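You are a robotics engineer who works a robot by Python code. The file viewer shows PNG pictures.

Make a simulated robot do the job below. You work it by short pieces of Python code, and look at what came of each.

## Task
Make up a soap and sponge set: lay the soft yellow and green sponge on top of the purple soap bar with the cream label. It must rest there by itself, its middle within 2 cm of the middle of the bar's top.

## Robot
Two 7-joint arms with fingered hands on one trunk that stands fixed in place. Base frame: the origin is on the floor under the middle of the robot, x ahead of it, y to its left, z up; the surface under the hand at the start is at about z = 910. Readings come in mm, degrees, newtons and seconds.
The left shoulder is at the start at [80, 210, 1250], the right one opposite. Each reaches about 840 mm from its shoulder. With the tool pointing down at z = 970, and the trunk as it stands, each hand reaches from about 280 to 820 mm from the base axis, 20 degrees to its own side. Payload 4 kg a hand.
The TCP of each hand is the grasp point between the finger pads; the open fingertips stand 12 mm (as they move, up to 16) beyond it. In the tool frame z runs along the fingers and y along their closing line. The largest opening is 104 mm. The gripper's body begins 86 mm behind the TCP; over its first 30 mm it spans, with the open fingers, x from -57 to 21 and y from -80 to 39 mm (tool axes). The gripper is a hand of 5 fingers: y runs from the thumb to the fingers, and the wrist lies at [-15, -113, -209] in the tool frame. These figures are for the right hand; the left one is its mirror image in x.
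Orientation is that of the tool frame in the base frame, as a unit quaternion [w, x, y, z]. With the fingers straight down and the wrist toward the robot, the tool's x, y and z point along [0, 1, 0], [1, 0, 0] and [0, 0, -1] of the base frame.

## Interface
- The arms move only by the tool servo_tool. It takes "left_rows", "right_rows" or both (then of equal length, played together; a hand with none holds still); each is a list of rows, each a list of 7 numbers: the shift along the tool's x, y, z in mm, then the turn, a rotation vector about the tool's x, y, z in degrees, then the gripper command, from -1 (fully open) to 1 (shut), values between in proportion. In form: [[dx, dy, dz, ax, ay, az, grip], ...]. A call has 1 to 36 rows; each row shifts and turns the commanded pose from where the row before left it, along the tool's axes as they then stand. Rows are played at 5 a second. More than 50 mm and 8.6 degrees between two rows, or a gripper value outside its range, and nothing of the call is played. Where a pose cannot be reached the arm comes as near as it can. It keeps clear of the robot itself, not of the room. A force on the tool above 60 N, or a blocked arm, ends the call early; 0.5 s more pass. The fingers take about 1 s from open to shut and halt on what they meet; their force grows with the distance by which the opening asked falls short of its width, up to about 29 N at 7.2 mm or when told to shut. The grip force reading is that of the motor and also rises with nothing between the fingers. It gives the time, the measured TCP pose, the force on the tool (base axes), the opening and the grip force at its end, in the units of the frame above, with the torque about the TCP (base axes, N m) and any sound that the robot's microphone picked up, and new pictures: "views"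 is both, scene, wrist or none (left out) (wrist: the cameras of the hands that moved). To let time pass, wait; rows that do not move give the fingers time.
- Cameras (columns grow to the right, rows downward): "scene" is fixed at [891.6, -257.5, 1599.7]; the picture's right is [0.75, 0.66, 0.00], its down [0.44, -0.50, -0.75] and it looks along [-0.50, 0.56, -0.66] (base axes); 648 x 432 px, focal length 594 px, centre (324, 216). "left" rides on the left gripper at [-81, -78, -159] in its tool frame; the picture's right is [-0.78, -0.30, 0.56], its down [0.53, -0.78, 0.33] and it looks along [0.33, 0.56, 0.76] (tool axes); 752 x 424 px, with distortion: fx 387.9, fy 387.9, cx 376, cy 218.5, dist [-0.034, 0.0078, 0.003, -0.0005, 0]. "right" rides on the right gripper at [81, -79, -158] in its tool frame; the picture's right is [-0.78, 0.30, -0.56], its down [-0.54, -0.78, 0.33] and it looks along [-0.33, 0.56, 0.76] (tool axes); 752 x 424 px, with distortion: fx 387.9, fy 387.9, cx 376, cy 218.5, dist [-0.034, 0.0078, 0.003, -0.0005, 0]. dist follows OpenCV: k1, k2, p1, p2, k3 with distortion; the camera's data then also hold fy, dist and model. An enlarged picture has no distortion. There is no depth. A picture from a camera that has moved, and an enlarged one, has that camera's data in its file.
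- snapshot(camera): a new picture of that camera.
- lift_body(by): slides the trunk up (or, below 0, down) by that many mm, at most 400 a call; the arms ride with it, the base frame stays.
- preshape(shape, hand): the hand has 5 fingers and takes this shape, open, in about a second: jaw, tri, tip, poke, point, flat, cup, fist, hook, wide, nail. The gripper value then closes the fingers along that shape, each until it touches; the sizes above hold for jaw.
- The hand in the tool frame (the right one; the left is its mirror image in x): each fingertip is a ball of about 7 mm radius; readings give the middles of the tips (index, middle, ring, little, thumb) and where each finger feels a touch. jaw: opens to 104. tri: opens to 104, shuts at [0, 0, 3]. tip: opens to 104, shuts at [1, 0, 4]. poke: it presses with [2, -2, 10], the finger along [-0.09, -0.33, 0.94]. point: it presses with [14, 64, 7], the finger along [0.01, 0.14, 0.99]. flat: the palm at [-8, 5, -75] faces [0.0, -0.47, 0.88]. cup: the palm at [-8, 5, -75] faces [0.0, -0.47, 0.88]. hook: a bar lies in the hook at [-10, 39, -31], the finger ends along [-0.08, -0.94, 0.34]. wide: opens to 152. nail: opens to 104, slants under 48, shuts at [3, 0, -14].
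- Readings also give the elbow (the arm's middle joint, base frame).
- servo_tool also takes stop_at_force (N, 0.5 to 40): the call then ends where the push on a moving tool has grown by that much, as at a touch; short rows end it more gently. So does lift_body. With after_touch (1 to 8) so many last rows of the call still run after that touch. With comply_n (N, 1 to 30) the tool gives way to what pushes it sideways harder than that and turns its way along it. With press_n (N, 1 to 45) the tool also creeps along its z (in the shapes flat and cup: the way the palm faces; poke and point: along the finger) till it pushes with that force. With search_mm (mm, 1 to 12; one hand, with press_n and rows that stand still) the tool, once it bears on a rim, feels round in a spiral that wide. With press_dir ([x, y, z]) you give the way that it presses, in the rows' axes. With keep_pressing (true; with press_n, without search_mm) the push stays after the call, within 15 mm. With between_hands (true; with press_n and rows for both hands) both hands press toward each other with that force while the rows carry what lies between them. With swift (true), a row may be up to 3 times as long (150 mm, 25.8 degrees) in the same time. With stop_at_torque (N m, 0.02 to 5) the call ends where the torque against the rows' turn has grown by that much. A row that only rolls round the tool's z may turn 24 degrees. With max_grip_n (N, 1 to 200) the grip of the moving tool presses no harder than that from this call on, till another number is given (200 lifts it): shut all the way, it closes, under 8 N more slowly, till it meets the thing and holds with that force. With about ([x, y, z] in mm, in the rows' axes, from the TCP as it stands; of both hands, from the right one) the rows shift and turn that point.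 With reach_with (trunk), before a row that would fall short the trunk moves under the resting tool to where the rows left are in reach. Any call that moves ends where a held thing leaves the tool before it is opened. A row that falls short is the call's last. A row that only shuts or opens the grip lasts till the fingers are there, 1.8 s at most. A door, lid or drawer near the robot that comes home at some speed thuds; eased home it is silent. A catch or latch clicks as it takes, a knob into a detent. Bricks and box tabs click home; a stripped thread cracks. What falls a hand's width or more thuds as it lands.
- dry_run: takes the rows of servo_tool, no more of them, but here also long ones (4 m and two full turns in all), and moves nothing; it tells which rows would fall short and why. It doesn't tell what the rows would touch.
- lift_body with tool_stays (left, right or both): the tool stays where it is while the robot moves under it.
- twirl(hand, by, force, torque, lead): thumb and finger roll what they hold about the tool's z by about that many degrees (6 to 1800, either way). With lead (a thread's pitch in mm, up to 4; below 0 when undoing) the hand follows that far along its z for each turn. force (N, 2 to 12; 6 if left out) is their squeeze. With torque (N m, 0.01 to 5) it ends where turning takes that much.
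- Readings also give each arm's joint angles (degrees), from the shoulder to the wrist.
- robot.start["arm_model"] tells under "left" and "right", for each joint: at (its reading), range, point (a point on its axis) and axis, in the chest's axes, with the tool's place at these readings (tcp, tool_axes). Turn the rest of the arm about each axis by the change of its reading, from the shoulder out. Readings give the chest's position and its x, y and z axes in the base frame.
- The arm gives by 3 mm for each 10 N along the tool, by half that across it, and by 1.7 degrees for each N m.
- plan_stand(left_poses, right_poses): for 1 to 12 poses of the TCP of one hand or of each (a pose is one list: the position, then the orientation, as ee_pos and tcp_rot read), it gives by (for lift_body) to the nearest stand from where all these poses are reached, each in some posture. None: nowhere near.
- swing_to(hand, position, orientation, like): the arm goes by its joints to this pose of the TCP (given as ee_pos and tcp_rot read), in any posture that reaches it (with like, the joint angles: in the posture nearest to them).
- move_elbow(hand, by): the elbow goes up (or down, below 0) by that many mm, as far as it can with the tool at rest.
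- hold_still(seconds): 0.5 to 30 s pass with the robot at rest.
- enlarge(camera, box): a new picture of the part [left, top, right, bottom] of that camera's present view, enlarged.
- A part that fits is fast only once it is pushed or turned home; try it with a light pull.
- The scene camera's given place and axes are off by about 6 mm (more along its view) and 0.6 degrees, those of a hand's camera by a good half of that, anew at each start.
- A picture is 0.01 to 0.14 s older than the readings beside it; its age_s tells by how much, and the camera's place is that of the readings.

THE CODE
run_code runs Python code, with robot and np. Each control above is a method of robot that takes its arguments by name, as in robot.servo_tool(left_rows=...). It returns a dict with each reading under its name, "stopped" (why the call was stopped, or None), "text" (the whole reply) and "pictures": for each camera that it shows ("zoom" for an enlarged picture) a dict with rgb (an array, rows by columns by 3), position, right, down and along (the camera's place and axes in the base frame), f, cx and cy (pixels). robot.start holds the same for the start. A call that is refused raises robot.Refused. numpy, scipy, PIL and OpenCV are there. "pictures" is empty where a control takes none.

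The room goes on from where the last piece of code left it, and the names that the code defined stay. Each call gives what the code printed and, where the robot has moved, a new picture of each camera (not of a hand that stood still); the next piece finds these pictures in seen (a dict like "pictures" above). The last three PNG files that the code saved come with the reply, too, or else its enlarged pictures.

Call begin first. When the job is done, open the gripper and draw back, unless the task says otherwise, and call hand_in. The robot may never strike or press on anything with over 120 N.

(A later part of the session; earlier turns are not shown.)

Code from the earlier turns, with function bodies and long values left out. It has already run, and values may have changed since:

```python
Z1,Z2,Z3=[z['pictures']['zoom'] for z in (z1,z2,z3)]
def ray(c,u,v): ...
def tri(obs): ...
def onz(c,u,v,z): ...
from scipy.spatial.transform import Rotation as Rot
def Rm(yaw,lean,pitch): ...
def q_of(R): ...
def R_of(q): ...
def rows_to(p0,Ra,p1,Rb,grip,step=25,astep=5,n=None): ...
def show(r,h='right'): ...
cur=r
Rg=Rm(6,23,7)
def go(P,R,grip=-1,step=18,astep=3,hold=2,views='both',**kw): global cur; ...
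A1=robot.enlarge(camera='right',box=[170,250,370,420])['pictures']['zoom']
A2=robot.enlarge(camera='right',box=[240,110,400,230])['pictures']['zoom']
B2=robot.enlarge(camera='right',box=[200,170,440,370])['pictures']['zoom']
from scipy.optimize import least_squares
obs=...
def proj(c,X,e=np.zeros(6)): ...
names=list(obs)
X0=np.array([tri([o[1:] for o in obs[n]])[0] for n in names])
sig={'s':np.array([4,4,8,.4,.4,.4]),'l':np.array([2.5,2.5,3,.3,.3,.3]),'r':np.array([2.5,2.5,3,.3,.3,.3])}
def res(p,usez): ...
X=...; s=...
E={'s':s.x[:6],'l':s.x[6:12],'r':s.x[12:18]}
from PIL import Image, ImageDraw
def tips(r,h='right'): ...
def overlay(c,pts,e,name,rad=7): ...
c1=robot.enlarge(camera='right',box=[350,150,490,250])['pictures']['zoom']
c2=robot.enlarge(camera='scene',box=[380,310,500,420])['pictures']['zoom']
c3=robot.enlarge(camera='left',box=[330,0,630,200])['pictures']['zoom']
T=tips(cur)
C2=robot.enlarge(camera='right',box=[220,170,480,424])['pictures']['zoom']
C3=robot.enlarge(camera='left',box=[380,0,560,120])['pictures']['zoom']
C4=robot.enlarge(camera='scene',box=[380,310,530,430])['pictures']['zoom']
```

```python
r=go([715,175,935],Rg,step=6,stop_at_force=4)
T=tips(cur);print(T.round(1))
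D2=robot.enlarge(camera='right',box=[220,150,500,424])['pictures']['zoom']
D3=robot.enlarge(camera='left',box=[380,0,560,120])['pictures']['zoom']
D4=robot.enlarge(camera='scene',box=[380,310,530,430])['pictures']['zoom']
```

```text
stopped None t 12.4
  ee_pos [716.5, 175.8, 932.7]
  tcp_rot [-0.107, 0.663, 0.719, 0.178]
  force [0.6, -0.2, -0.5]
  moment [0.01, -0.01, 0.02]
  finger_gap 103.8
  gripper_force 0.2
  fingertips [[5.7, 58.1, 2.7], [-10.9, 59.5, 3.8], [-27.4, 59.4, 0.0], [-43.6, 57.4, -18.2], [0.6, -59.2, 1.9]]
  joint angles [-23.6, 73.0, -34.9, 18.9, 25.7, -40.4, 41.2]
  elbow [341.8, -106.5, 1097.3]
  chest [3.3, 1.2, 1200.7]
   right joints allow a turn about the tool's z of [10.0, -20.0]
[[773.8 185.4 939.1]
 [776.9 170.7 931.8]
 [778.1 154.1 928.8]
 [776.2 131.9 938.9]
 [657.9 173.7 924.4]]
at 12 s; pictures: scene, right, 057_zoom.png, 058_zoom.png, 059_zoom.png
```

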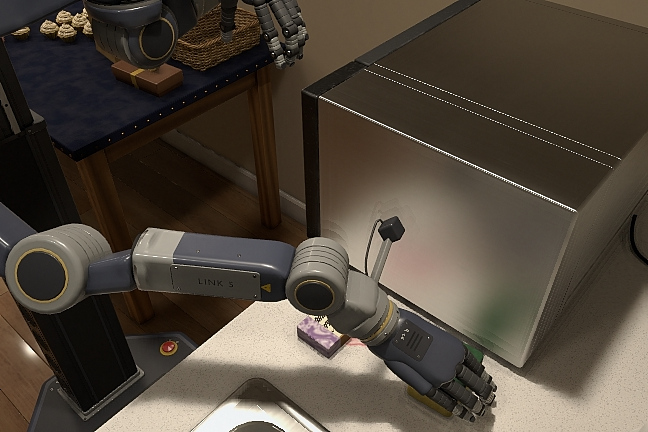

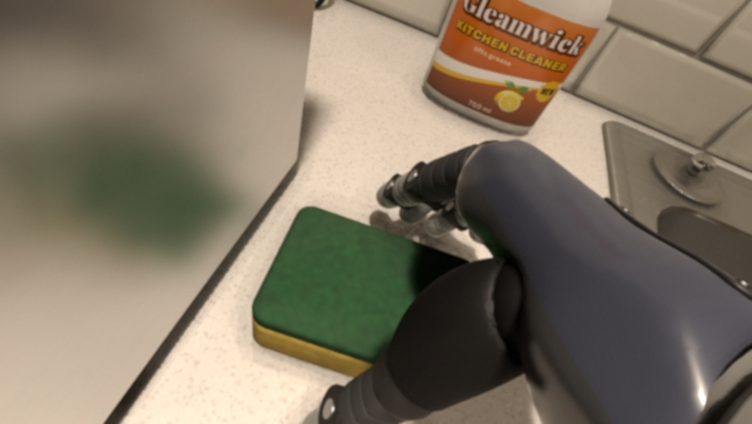

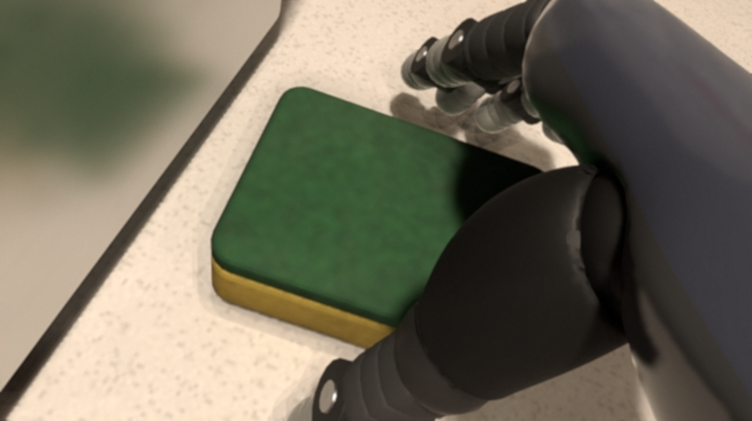

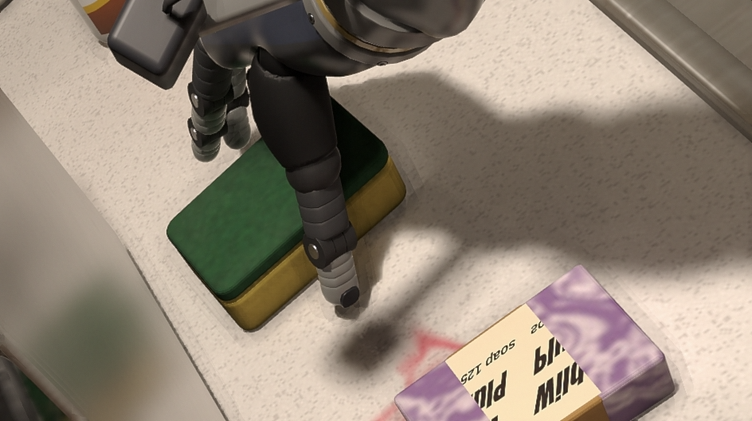

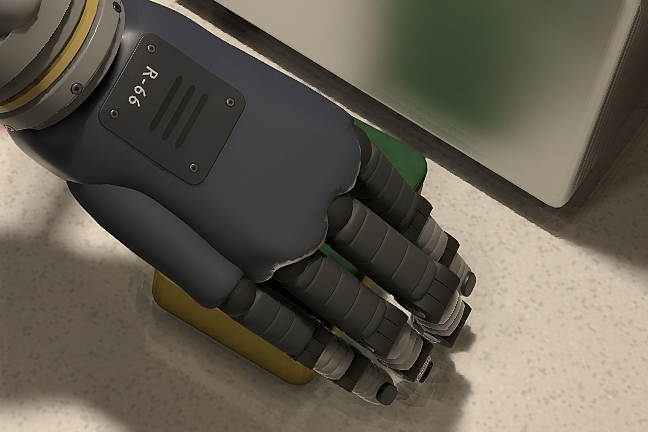

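```python
cur=robot.servo_tool(right_rows=[[0,0,0,0,0,0,g] for g in (-0.8,-0.6,-0.5,1,1,1,1)],max_grip_n=5,views='both');show(cur)
print(cur['text'])
print(tips(cur).round(1))
D2=robot.enlarge(camera='right',box=[220,150,500,424])['pictures']['zoom']
D3=robot.enlarge(camera='left',box=[380,0,560,120])['pictures']['zoom']
D4=robot.enlarge(camera='scene',box=[380,310,530,430])['pictures']['zoom']
```

```text
stopped None t 15.7
  ee_pos [716.7, 175.6, 933.1]
  tcp_rot [-0.107, 0.663, 0.719, 0.178]
  force [0.7, 0.1, 2.3]
  moment [0.0, -0.03, 0.0]
  finger_gap 51.5
  gripper_force 0.2
  fingertips [[5.9, 27.0, 3.6], [-11.2, 24.0, 5.2], [-26.4, 21.0, 1.0], [-43.1, 16.1, -12.9], [1.7, -42.6, 2.8]]
  joint angles [-23.6, 73.0, -34.9, 18.9, 25.7, -40.4, 41.2]
  elbow [341.8, -106.5, 1097.3]
  chest [3.2, 1.2, 1200.7]
   right joints allow a turn about the tool's z of [10.0, -20.0]
t: 15.7
left_ee_pos: [290.4, 271.4, 1213.1]
left_tcp_rot: [0.0, 0.708, 0.707, -0.001]
left_force: [0.0, -0.2, -0.2]
left_mean force: [0.08, -0.06, -0.16]
left_moment: [0.03, -0.01, 0.02]
left_finger_gap: 103.6
left_gripper_force: 0.1
left_shape: jaw
left_fingertips: [[-6.9, 58.1, 2.2], [11.0, 58.6, 4.3], [28.0, 60.5, 0.2], [42.8, 57.3, -19.5], [-0.5, -58.5, 2.1]]
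left_joint angles: [91.9, 103.6, -25.9, 122.7, 114.9, -104.5, 45.6]
left_elbow: [60.6, 504.2, 1260.0]
right_ee_pos: [716.7, 175.6, 933.1]
right_tcp_rot: [-0.107, 0.663, 0.719, 0.178]
right_force: [0.7, 0.1, 2.3]
right_mean force: [0.1, 0.08, 0.15]
right_moment: [0.0, -0.03, 0.0]
right_finger_gap: 51.5
right_gripper_force: 0.2
right_shape: jaw
right_fingertips: [[5.9, 27.0, 3.6], [-11.2, 24.0, 5.2], [-26.4, 21.0, 1.0], [-43.1, 16.1, -12.9], [1.7, -42.6, 2.8]]
right_joint angles: [-23.6, 73.0, -34.9, 18.9, 25.7, -40.4, 41.2]
right_elbow: [341.8, -106.5, 1097.3]
right joints allow a turn about the tool's z of: [10.0, -20.0]
trunk travel left (down, up): [-575.0, 265.0]
chest position: [3.2, 1.2, 1200.7]
chest axes: [[1.0, 0.0, -0.0024], [0.0, 1.0, -0.0016], [0.0024, 0.0016, 1.0]]
[[743.2 184.  935.2]
 [742.  168.8 926.7]
 [740.2 153.  924.3]
 [735.8 131.9 929.9]
 [674.5 175.8 926.3]]
at 18 s; pictures: scene, right, 062_zoom.png, 063_zoom.png, 064_zoom.png
```

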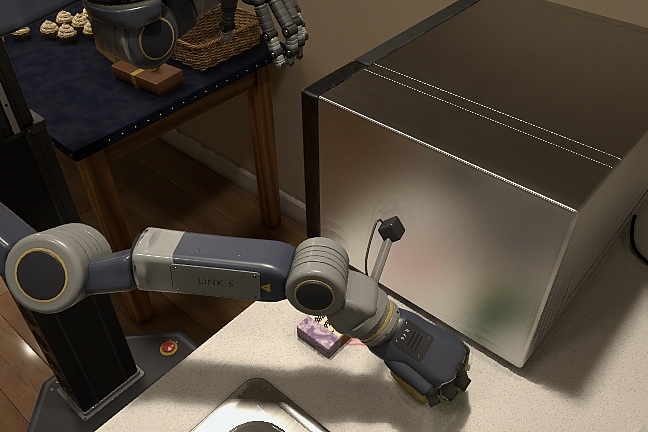

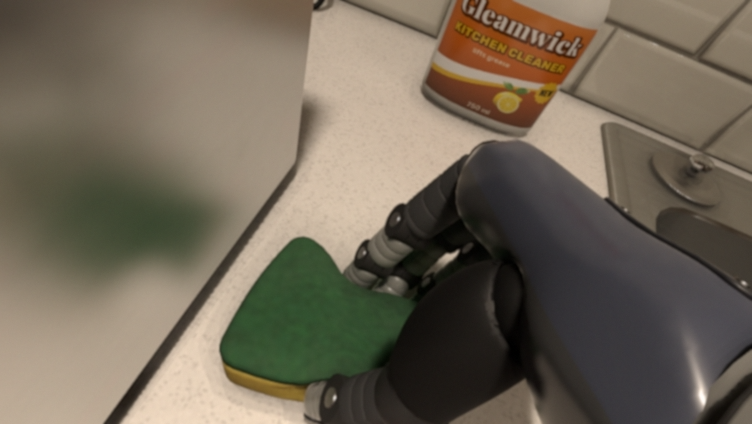

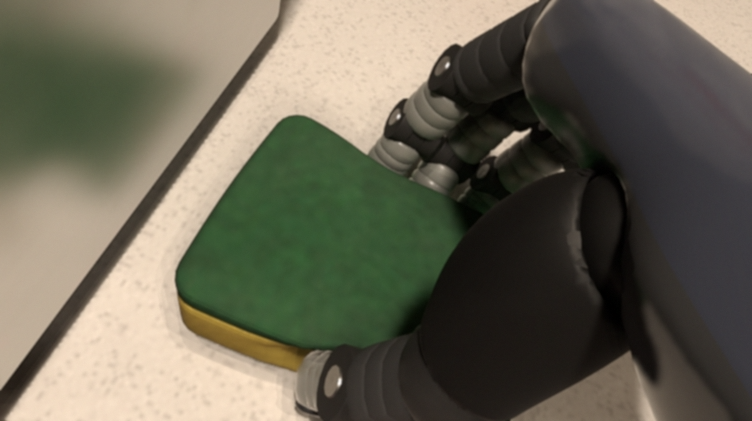

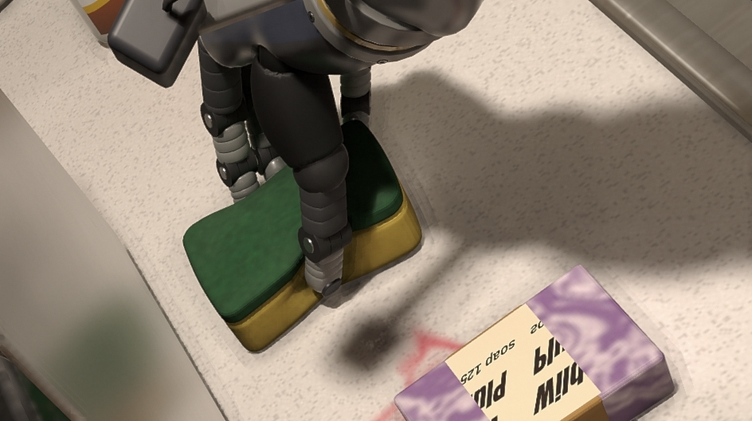

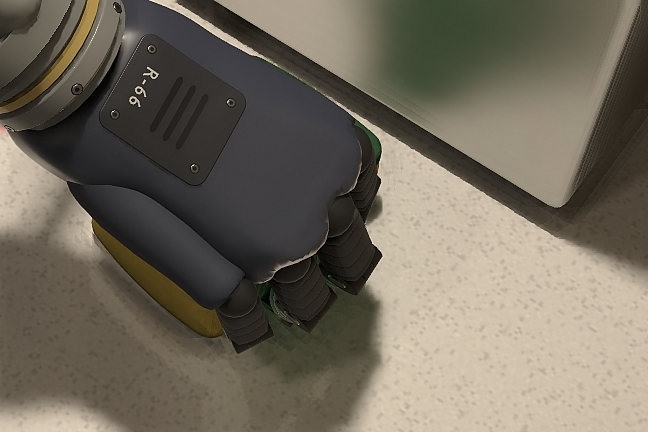

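```python
cur=robot.hold_still(seconds=0.6);show(cur);print([ (k,v) for k,v in cur.items() if 'touch' in k or 'feel' in k])
print(tips(cur).round(1))
D3=robot.enlarge(camera='left',box=[400,10,520,110])['pictures']['zoom']
```

```text
stopped None t 18.3
  ee_pos [716.9, 174.7, 933.0]
  tcp_rot [-0.107, 0.664, 0.718, 0.177]
  force [0.9, 1.1, 2.9]
  moment [0.0, 0.03, 0.01]
  finger_gap 34.3
  gripper_force 5.0
  fingertips [[6.1, 5.4, 4.3], [-11.7, 2.9, 4.7], [-27.4, 2.1, 1.6], [-42.9, 2.3, -12.2], [2.6, -47.8, 3.1]]
  joint angles [-23.7, 73.2, -34.9, 18.6, 25.8, -40.3, 41.1]
  elbow [341.8, -106.5, 1097.3]
  chest [3.1, 1.1, 1200.7]
[]
[[722.  182.3 932. ]
 [721.3 166.  924.5]
 [721.7 150.3 921.1]
 [722.2 130.7 927.7]
 [669.5 175.7 925.8]]
at 18 s; pictures: scene, 067_zoom.png
```

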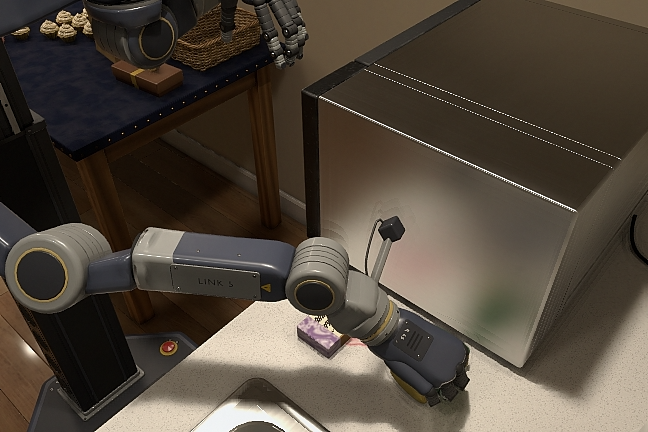

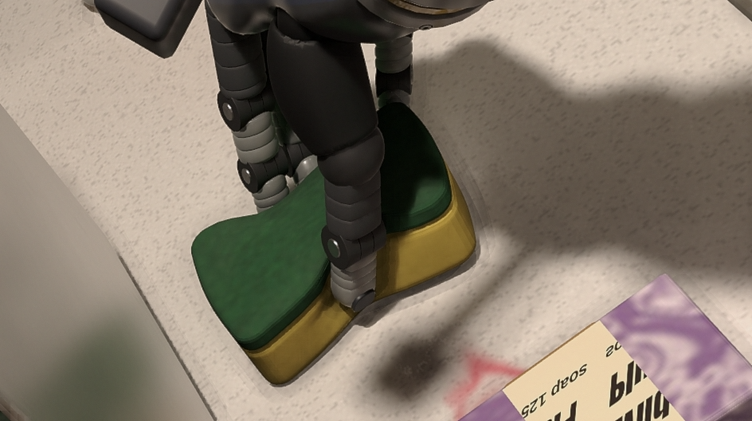

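```python
cur=robot.servo_tool(right_rows=[[0,0,0,0,0,0,g] for g in (0.3,0.22,0.14,0.06,0.04,0.04,0.04,0.04)],views='both');show(cur)
cur=robot.hold_still(seconds=1.0);show(cur)
print(tips(cur).round(1))
D2=robot.enlarge(camera='right',box=[200,150,500,424])['pictures']['zoom']
D3=robot.enlarge(camera='left',box=[400,10,520,110])['pictures']['zoom']
```

```text
stopped None t 21.0
  ee_pos [717.5, 175.4, 933.0]
  tcp_rot [-0.107, 0.664, 0.718, 0.177]
  force [-0.2, 0.2, 0.4]
  moment [-0.01, -0.01, 0.0]
  finger_gap 49.3
  gripper_force 2.6
  fingertips [[6.5, 32.6, 4.0], [-10.8, 33.5, 4.5], [-28.6, 30.0, 0.9], [-42.8, 31.2, -13.0], [1.1, -32.1, 3.4]]
  joint angles [-23.7, 73.0, -34.9, 18.7, 25.7, -40.3, 41.2]
  elbow [341.8, -106.5, 1097.3]
  chest [3.2, 1.2, 1200.7]
   right joints allow a turn about the tool's z of [10.0, -20.0]
stopped None t 22.0
  ee_pos [717.6, 175.4, 933.0]
  tcp_rot [-0.107, 0.664, 0.718, 0.177]
  force [-0.1, -0.3, 0.3]
  moment [-0.02, -0.02, -0.02]
  finger_gap 49.6
  gripper_force 2.2
  fingertips [[6.5, 32.6, 4.0], [-10.8, 33.5, 4.5], [-27.9, 29.0, 0.1], [-43.3, 29.3, -12.3], [1.1, -32.2, 3.0]]
  joint angles [-23.7, 73.0, -34.9, 18.7, 25.7, -40.2, 41.2]
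  elbow [341.8, -106.5, 1097.3]
  chest [3.3, 1.2, 1200.7]
[[749.7 184.7 935.5]
 [752.2 169.1 928.4]
 [749.  151.5 925.3]
 [749.8 132.4 930.7]
 [685.8 175.8 927.1]]
at 22 s; pictures: scene, right, 071_zoom.png, 072_zoom.png
```

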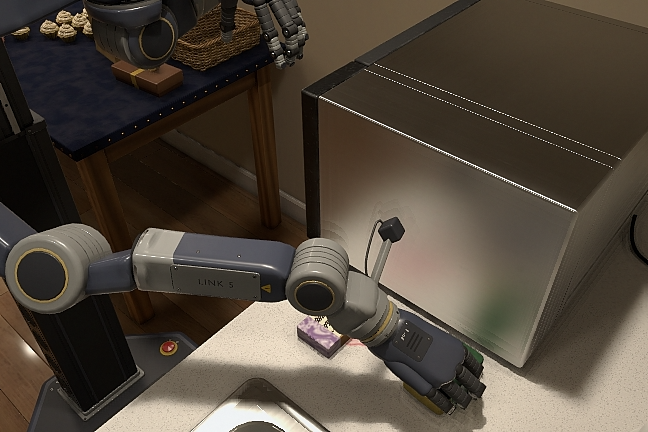

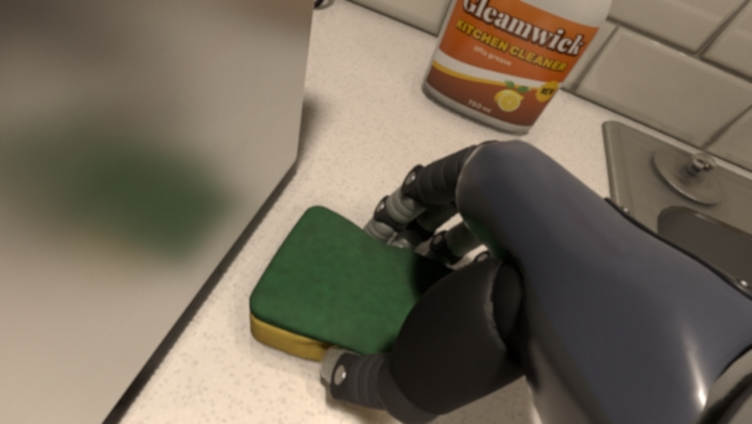

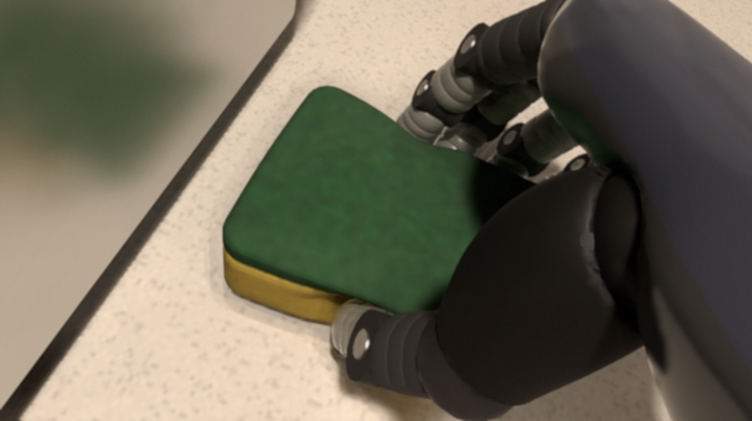

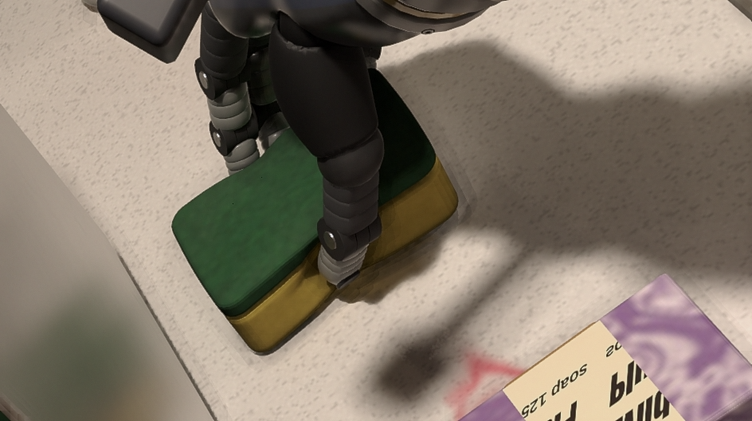

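```python
G=0.04
grasp=cur
Pg=np.array(cur['right_ee_pos']);Rgr=R_of(cur['right_tcp_rot'])
r=go(Pg+[-3,-2,30],Rgr,grip=G,step=5)
D2=robot.enlarge(camera='right',box=[200,150,500,424])['pictures']['zoom']
D3=robot.enlarge(camera='left',box=[390,0,520,110])['pictures']['zoom']
```

```text
stopped None t 24.3
  ee_pos [713.6, 173.0, 961.7]
  tcp_rot [-0.107, 0.664, 0.718, 0.177]
  force [0.1, 0.4, 0.0]
  moment [0.0, 0.01, -0.01]
  finger_gap 49.9
  gripper_force 1.1
  fingertips [[6.5, 32.6, 4.0], [-10.4, 30.9, 4.2], [-27.9, 29.0, 0.1], [-43.3, 29.3, -12.3], [1.3, -34.3, 2.5]]
  joint angles [-21.2, 73.7, -38.2, 25.2, 27.3, -45.9, 43.4]
  elbow [349.5, -119.5, 1101.4]
  chest [3.8, 1.4, 1199.8]
   right joints allow a turn about the tool's z of [20.0, -30.0]
at 24 s; pictures: scene, right, 076_zoom.png, 077_zoom.png
```

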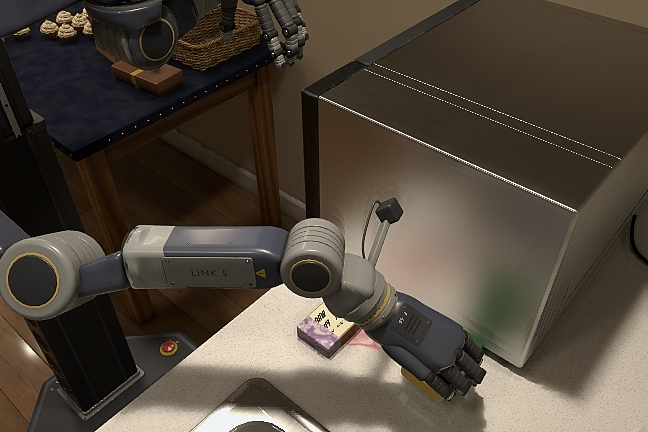

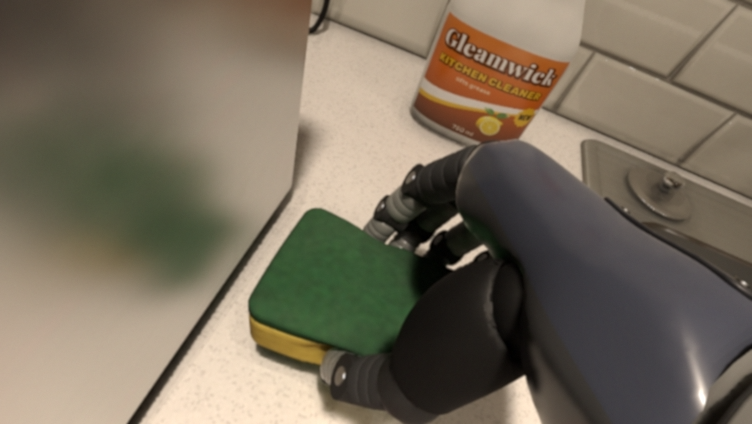

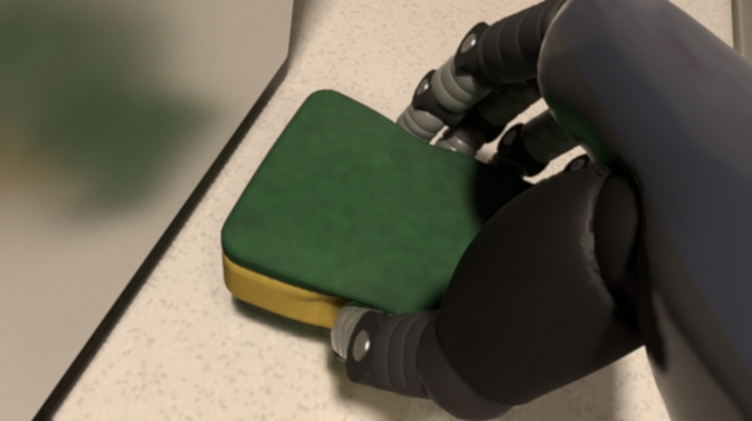

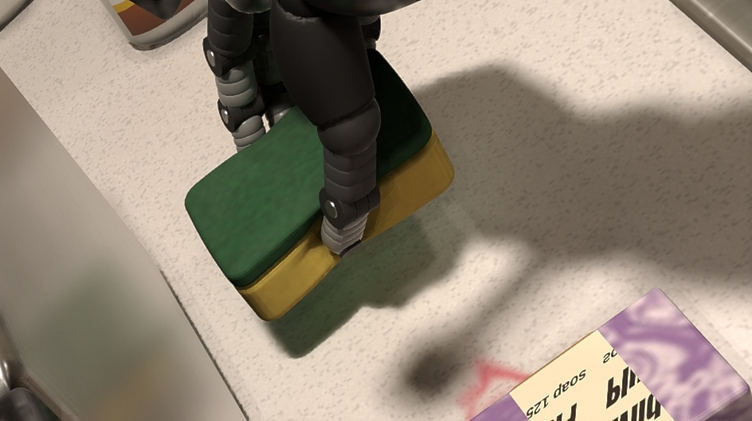

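```python
r=go([705,170,985],Rgr,grip=G,step=7,hold=0,views='none')
Rp=Rot.from_euler('z',-5,degrees=True).as_matrix()@Rgr
r=go([550,141,984],Rp,grip=G,step=10)
F2=robot.enlarge(camera='right',box=[180,150,500,424])['pictures']['zoom']
F3=robot.enlarge(camera='left',box=[440,30,600,170])['pictures']['zoom']
F4=robot.enlarge(camera='scene',box=[260,250,410,380])['pictures']['zoom']
```

```text
stopped None t 25.6
  ee_pos [704.0, 169.5, 986.4]
  tcp_rot [-0.107, 0.664, 0.718, 0.177]
  force [0.3, 0.5, -0.3]
  moment [-0.01, -0.05, 0.0]
  finger_gap 50.8
  gripper_force 2.0
  fingertips [[6.5, 32.6, 4.0], [-10.4, 30.9, 4.2], [-27.9, 29.0, 0.1], [-43.3, 29.3, -12.3], [0.0, -34.3, 2.9]]
  joint angles [-19.3, 73.2, -38.2, 32.2, 26.3, -51.2, 45.2]
  elbow [352.8, -130.0, 1098.5]
  chest [3.7, 1.4, 1199.8]
   right joints allow a turn about the tool's z of [30.0, -50.0]
stopped None t 29.7
  ee_pos [550.5, 141.0, 984.9]
  tcp_rot [-0.099, 0.696, 0.689, 0.178]
  force [-0.1, 0.0, -0.2]
  moment [-0.01, 0.01, -0.02]
  finger_gap 49.7
  gripper_force 1.0
  fingertips [[6.5, 32.6, 4.0], [-10.4, 30.9, 4.2], [-27.9, 27.4, 0.6], [-43.3, 29.3, -12.3], [1.3, -33.2, 2.8]]
  joint angles [-10.1, 51.6, -44.4, 83.0, 9.7, -79.4, 66.0]
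  elbow [303.1, -184.7, 1002.3]
  chest [3.3, 1.2, 1199.6]
   right joints allow a turn about the tool's z of [110.0, -150.0]
at 30 s; pictures: scene, right, 083_zoom.png, 084_zoom.png, 085_zoom.png
```

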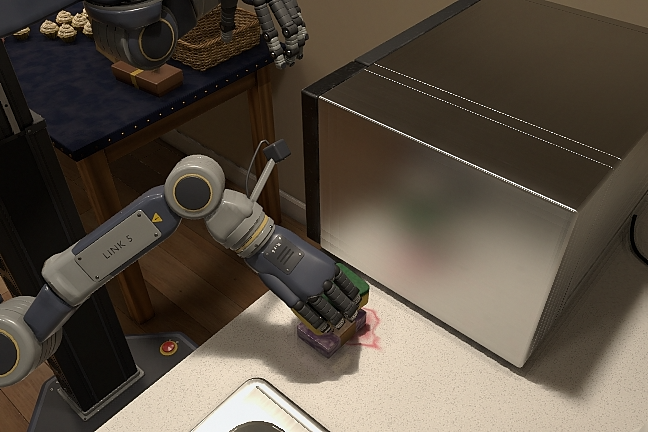

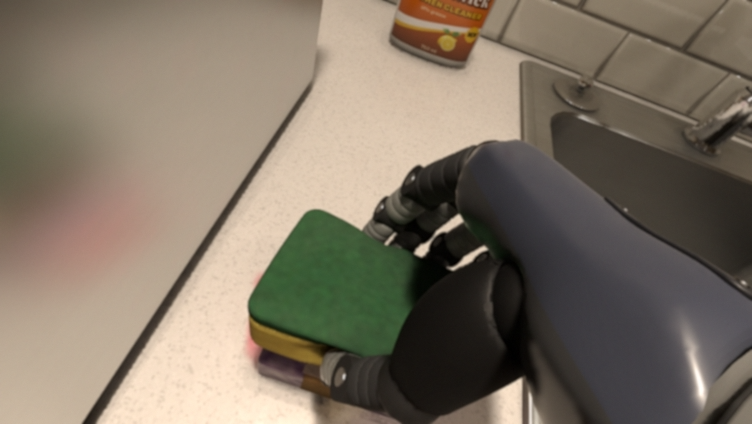

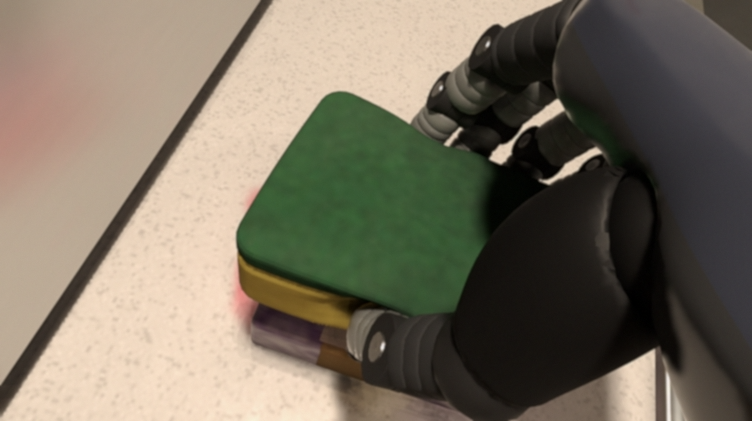

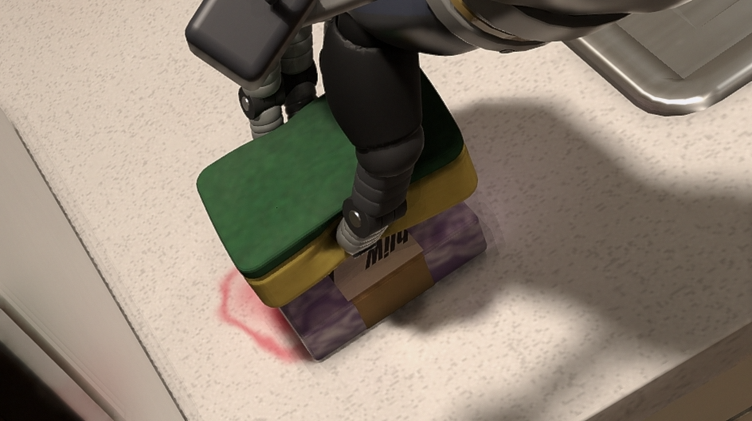

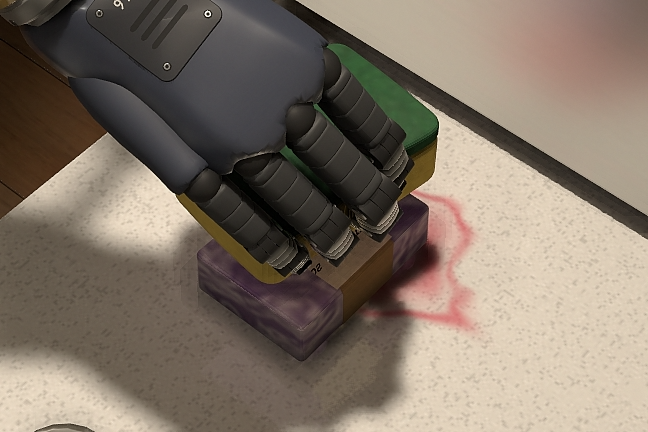

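```python
def fit(oo):
    x0=tri([o[1:] for o in oo])[0]
    f=lambda X:np.concatenate([(lambda p:(p[0]-[u,v])*p[1]/c['f'])(proj(c,X,E[k])) for k,c,u,v in oo])
    s=least_squares(f,x0);return s.x.round(1),np.abs(s.fun).max().round(1)
print('A',fit([('l',F3,246,274),('r',F2,239,245),('s',F4,337,43)]))
print('B',fit([('l',F3,197,183),('r',F2,332,92),('s',F4,438,124)]))
def onzE(k,c,u,v,z):
    s=least_squares(lambda p:proj(c,[p[0],p[1],z],E[k])[0]-[u,v],onz(c,u,v,z)[:2]);return s.x.round(1)
print('D',onzE('l',F3,463,141,995))
print('soap bottom corner',onzE('l',F3,317,361,910),onzE('l',F3,487,250,910),onzE('s',F4,303,360,910))
print(X[:4].round(1))
```

```text
A (array([520.7, 188.7, 991.9]), np.float64(0.9))
B (array([580.3, 183.7, 989.9]), np.float64(1.3))
D [508.8 100.2]
soap bottom corner [520.1 184.9] [519.  101.9] [577. 102.]
[[519.4 182.5 934.6]
 [577.8 183.  935.1]
 [578.9 100.2 933.2]
 [520.1  99.4 934.5]]
at 30 s; pictures: none, as the robot has not moved
```

```python
Rp2=Rot.from_euler('z',4,degrees=True).as_matrix()@Rp
r=go([551,141,972],Rp2,grip=G,step=5,astep=1.5,hold=2,views='none')
r=go([551,141,958.5],Rp2,grip=G,step=2,hold=3,stop_at_force=2)
print(cur.get('right_mean force'))
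F2=robot.enlarge(camera='right',box=[180,150,500,424])['pictures']['zoom']
F3=robot.enlarge(camera='left',box=[450,50,590,170])['pictures']['zoom']
F4=robot.enlarge(camera='scene',box=[270,265,400,375])['pictures']['zoom']
```

```text
stopped None t 31.2
  ee_pos [550.4, 141.7, 972.4]
  tcp_rot [-0.105, 0.672, 0.71, 0.181]
  force [-0.2, -0.2, -0.5]
  moment [0.01, -0.01, -0.02]
  finger_gap 49.7
  gripper_force 0.7
  fingertips [[6.0, 30.8, 4.2], [-10.4, 30.9, 4.2], [-27.9, 27.4, 0.6], [-43.3, 29.3, -12.3], [1.3, -33.2, 2.8]]
  joint angles [-8.4, 49.5, -44.8, 83.0, 11.5, -74.9, 62.1]
  elbow [298.2, -192.3, 994.4]
  chest [3.3, 1.2, 1199.6]
   right joints allow a turn about the tool's z of [110.0, -140.0]
stopped None t 33.3
  ee_pos [550.6, 140.5, 958.9]
  tcp_rot [-0.106, 0.669, 0.715, 0.175]
  force [-0.4, 0.2, 1.5]
  moment [-0.01, -0.04, 0.01]
  finger_gap 49.9
  gripper_force 0.7
  fingertips [[5.3, 31.9, 4.0], [-10.4, 30.9, 4.2], [-27.9, 27.4, 0.6], [-43.3, 29.3, -12.3], [1.3, -33.2, 2.8]]
  joint angles [-7.4, 48.6, -46.4, 82.1, 11.8, -73.1, 62.0]
  elbow [296.6, -197.5, 992.5]
  chest [1.5, 0.6, 1199.7]
   right joints allow a turn about the tool's z of [110.0, -140.0]
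[-0.39, -0.14, 0.85]
at 33 s; pictures: scene, right, 091_zoom.png, 092_zoom.png, 093_zoom.png
```

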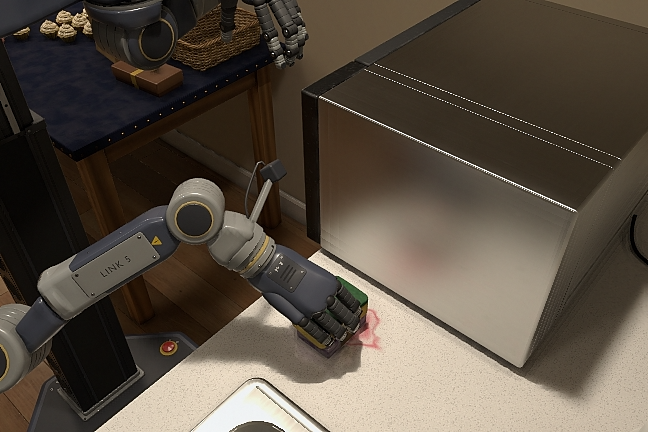

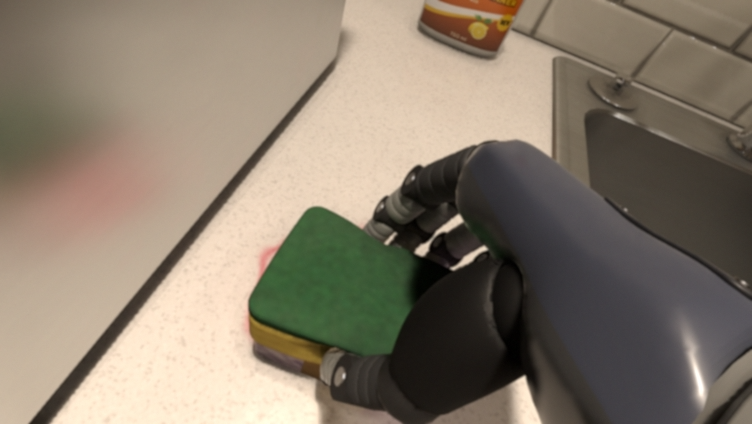

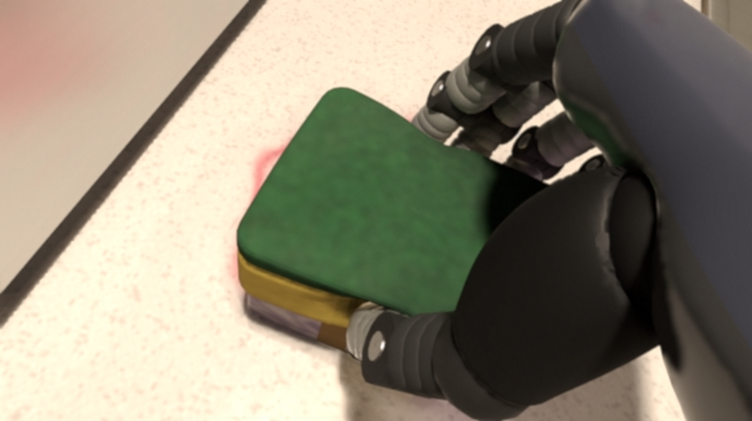

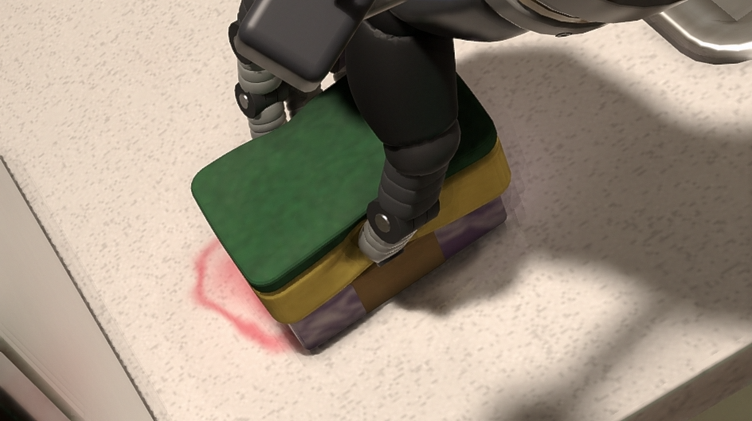

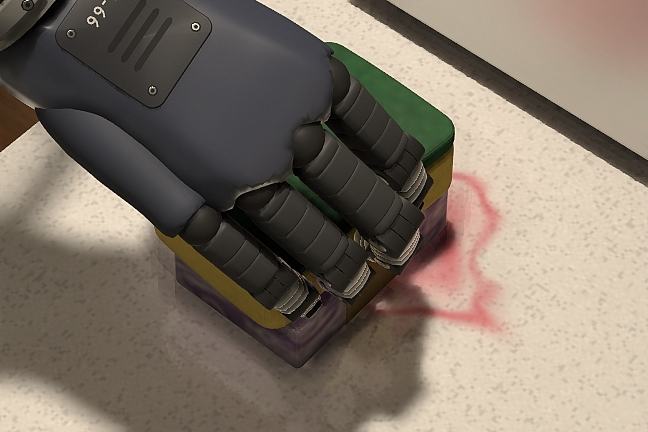

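```python
cur=robot.servo_tool(right_rows=[[0,0,0,0,0,0,float(g)] for g in (-0.05,-0.12,-0.2,-0.28,-0.36,-0.45,-0.6,-0.8,-1,-1,-1)],views='both');show(cur)
print(tips(cur).round(1))
F3=robot.enlarge(camera='left',box=[450,50,590,170])['pictures']['zoom']
```

```text
stopped None t 36.7
  ee_pos [550.6, 140.5, 958.5]
  tcp_rot [-0.106, 0.669, 0.714, 0.175]
  force [0.3, -0.4, -0.9]
  moment [-0.01, -0.03, 0.01]
  finger_gap 97.7
  gripper_force 0.0
  fingertips [[5.8, 56.6, 2.6], [-11.7, 59.1, 4.1], [-28.4, 59.5, -0.4], [-42.5, 57.4, -20.2], [0.5, -59.8, 2.5]]
  joint angles [-7.4, 48.6, -46.4, 82.1, 11.9, -73.1, 62.0]
  elbow [295.5, -194.5, 990.2]
  chest [1.6, 0.7, 1199.6]
   right joints allow a turn about the tool's z of [110.0, -140.0]
[[606.6 149.3 964.5]
 [610.6 133.9 956.6]
 [612.  116.8 954.3]
 [609.4  96.  966.8]
 [491.4 139.4 949.9]]
at 38 s; pictures: scene, right, 096_zoom.png
```

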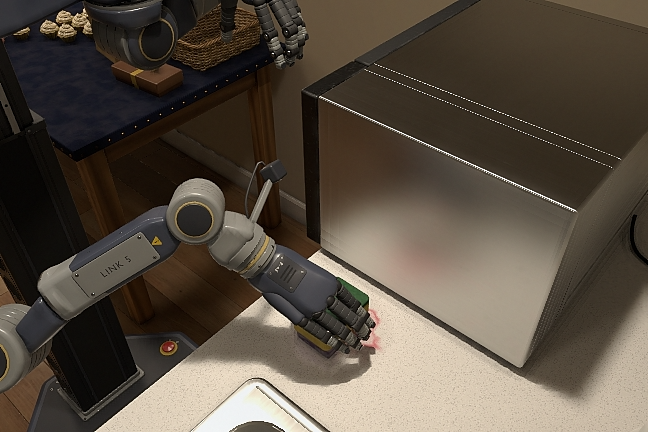

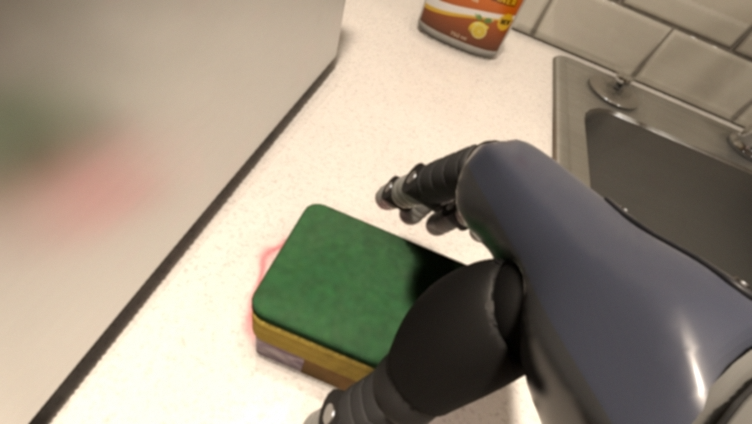

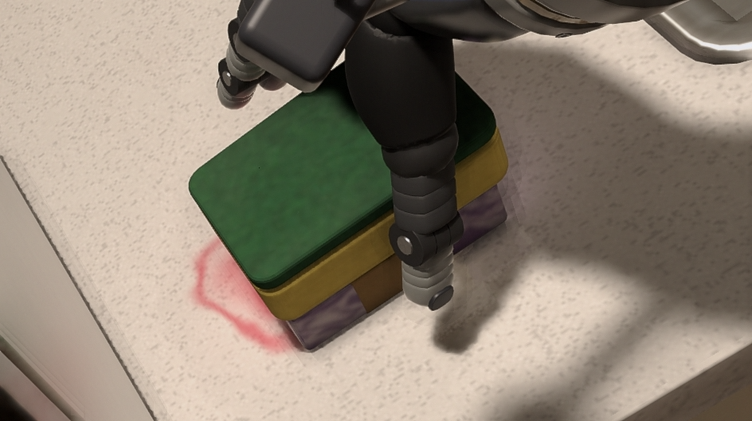

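```python
Rn=R_of(cur['right_tcp_rot'])
r=go([550,136,1040],Rn,step=10,hold=0,views='none')
r=go([530,40,1090],Rn,step=15)
cur=robot.hold_still(seconds=3)
H2=robot.enlarge(camera='right',box=[120,170,340,380])['pictures']['zoom']
H3=robot.enlarge(camera='left',box=[450,50,590,170])['pictures']['zoom']
H4=robot.enlarge(camera='scene',box=[270,265,400,375])['pictures']['zoom']
```

```text
stopped None t 42.2
  ee_pos [550.4, 138.4, 1039.1]
  tcp_rot [-0.106, 0.669, 0.714, 0.175]
  force [0.0, 0.0, 0.0]
  moment [-0.03, 0.04, 0.0]
  finger_gap 97.7
  gripper_force 0.0
  fingertips [[5.8, 56.6, 2.6], [-11.7, 59.1, 4.1], [-28.4, 59.5, -0.4], [-42.5, 57.4, -20.2], [0.5, -59.8, 2.5]]
  joint angles [-8.9, 58.3, -42.4, 84.4, 17.6, -83.8, 60.9]
  elbow [328.2, -183.1, 1029.3]
  chest [1.7, 0.7, 1200.1]
   right joints allow a turn about the tool's z of [110.0, -140.0]
stopped None t 45.2
  ee_pos [527.1, 37.4, 1089.8]
  tcp_rot [-0.106, 0.669, 0.714, 0.175]
  force [1.0, -0.2, -0.5]
  moment [0.03, 0.0, 0.02]
  finger_gap 97.7
  gripper_force 0.0
  fingertips [[5.8, 56.6, 2.6], [-11.7, 59.1, 4.1], [-28.4, 59.5, -0.4], [-42.5, 57.4, -20.2], [0.5, -59.8, 2.5]]
  joint angles [3.3, 58.0, -36.9, 100.3, 26.0, -96.4, 53.5]
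  elbow [325.5, -236.8, 1026.6]
  chest [2.8, 0.9, 1199.7]
   right joints allow a turn about the tool's z of [130.0, -200.0]
at 50 s; pictures: scene, right, 103_zoom.png, 104_zoom.png, 105_zoom.png
```

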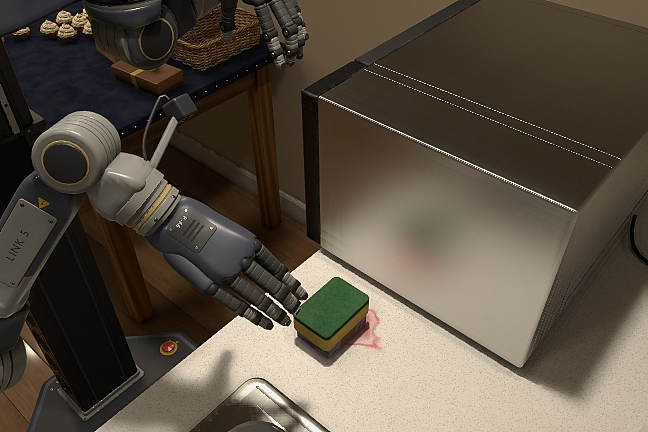

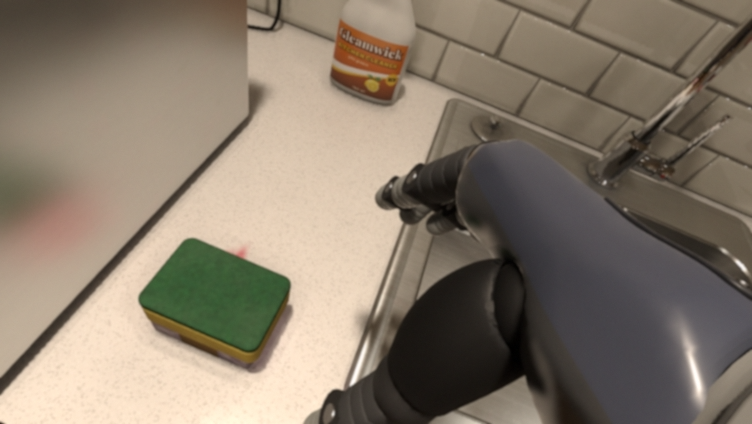

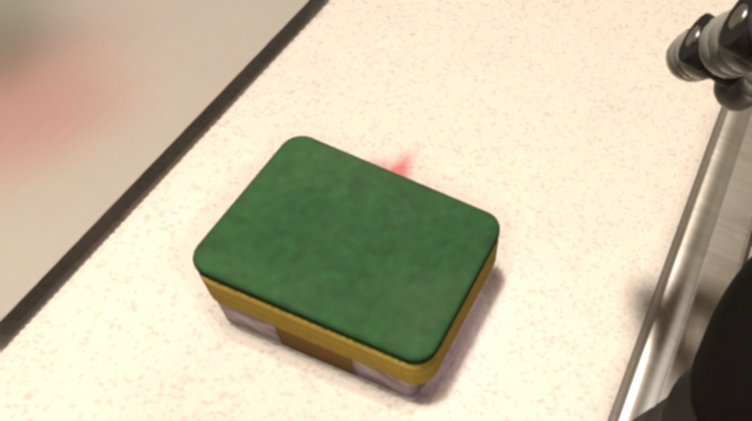

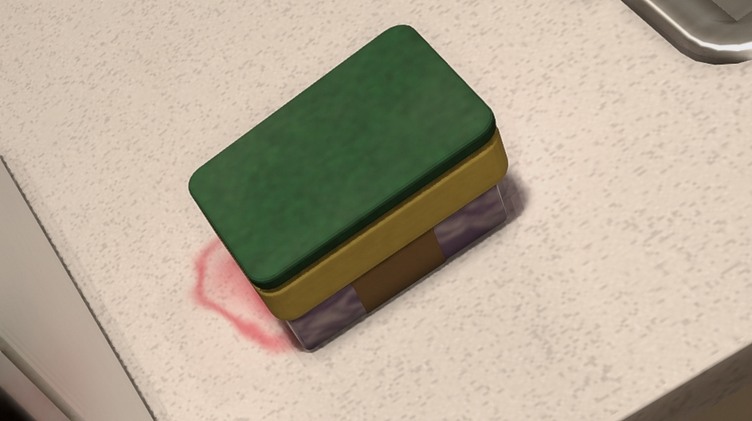

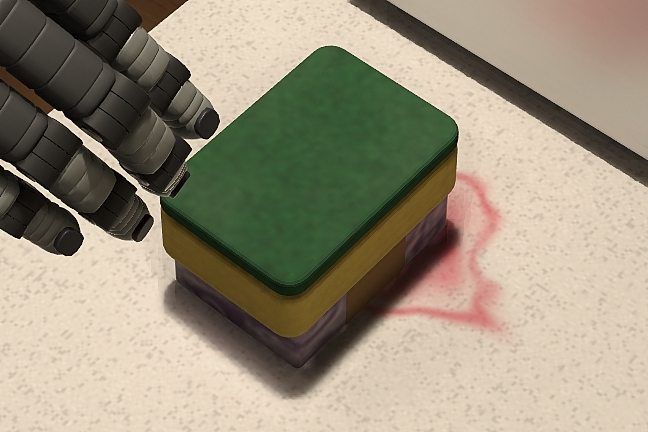

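```python
cs=[fit([('l',H3,259,280),('r',H2,195,260),('s',H4,329,46)]),
fit([('l',H3,189,184),('r',H2,300,137),('s',H4,457,125)]),
fit([('l',H3,403,25),('r',H2,497,222),('s',H4,289,284)]),
fit([('l',H3,493,117),('r',H2,423,360),('s',H4,163,190)])]
print(cs);m=np.mean([c[0] for c in cs],0);print(m,X[:4].mean(0),m-X[:4].mean(0))
print('soap bottom corners',onzE('l',H3,308,352,910),onzE('l',H3,507,218,910),onzE('s',H4,299,367,910))
```

```text
[(array([520. , 185.1, 966.5]), np.float64(0.7)), (array([579.2, 185.5, 966.1]), np.float64(1.7)), (array([579. ,  95.8, 966.1]), np.float64(1.6)), (array([519.8,  95.6, 966.7]), np.float64(0.6))]
[549.5  140.5  966.35] [549.07687344 141.26337459 934.36461006] [ 0.42312656 -0.76337459 31.98538994]
soap bottom corners [519.8 185.2] [520.2 101.2] [577.1 101.8]
at 50 s; pictures: none, as the robot has not moved
```

Request:
hand_in()

```text
Handed in.
```

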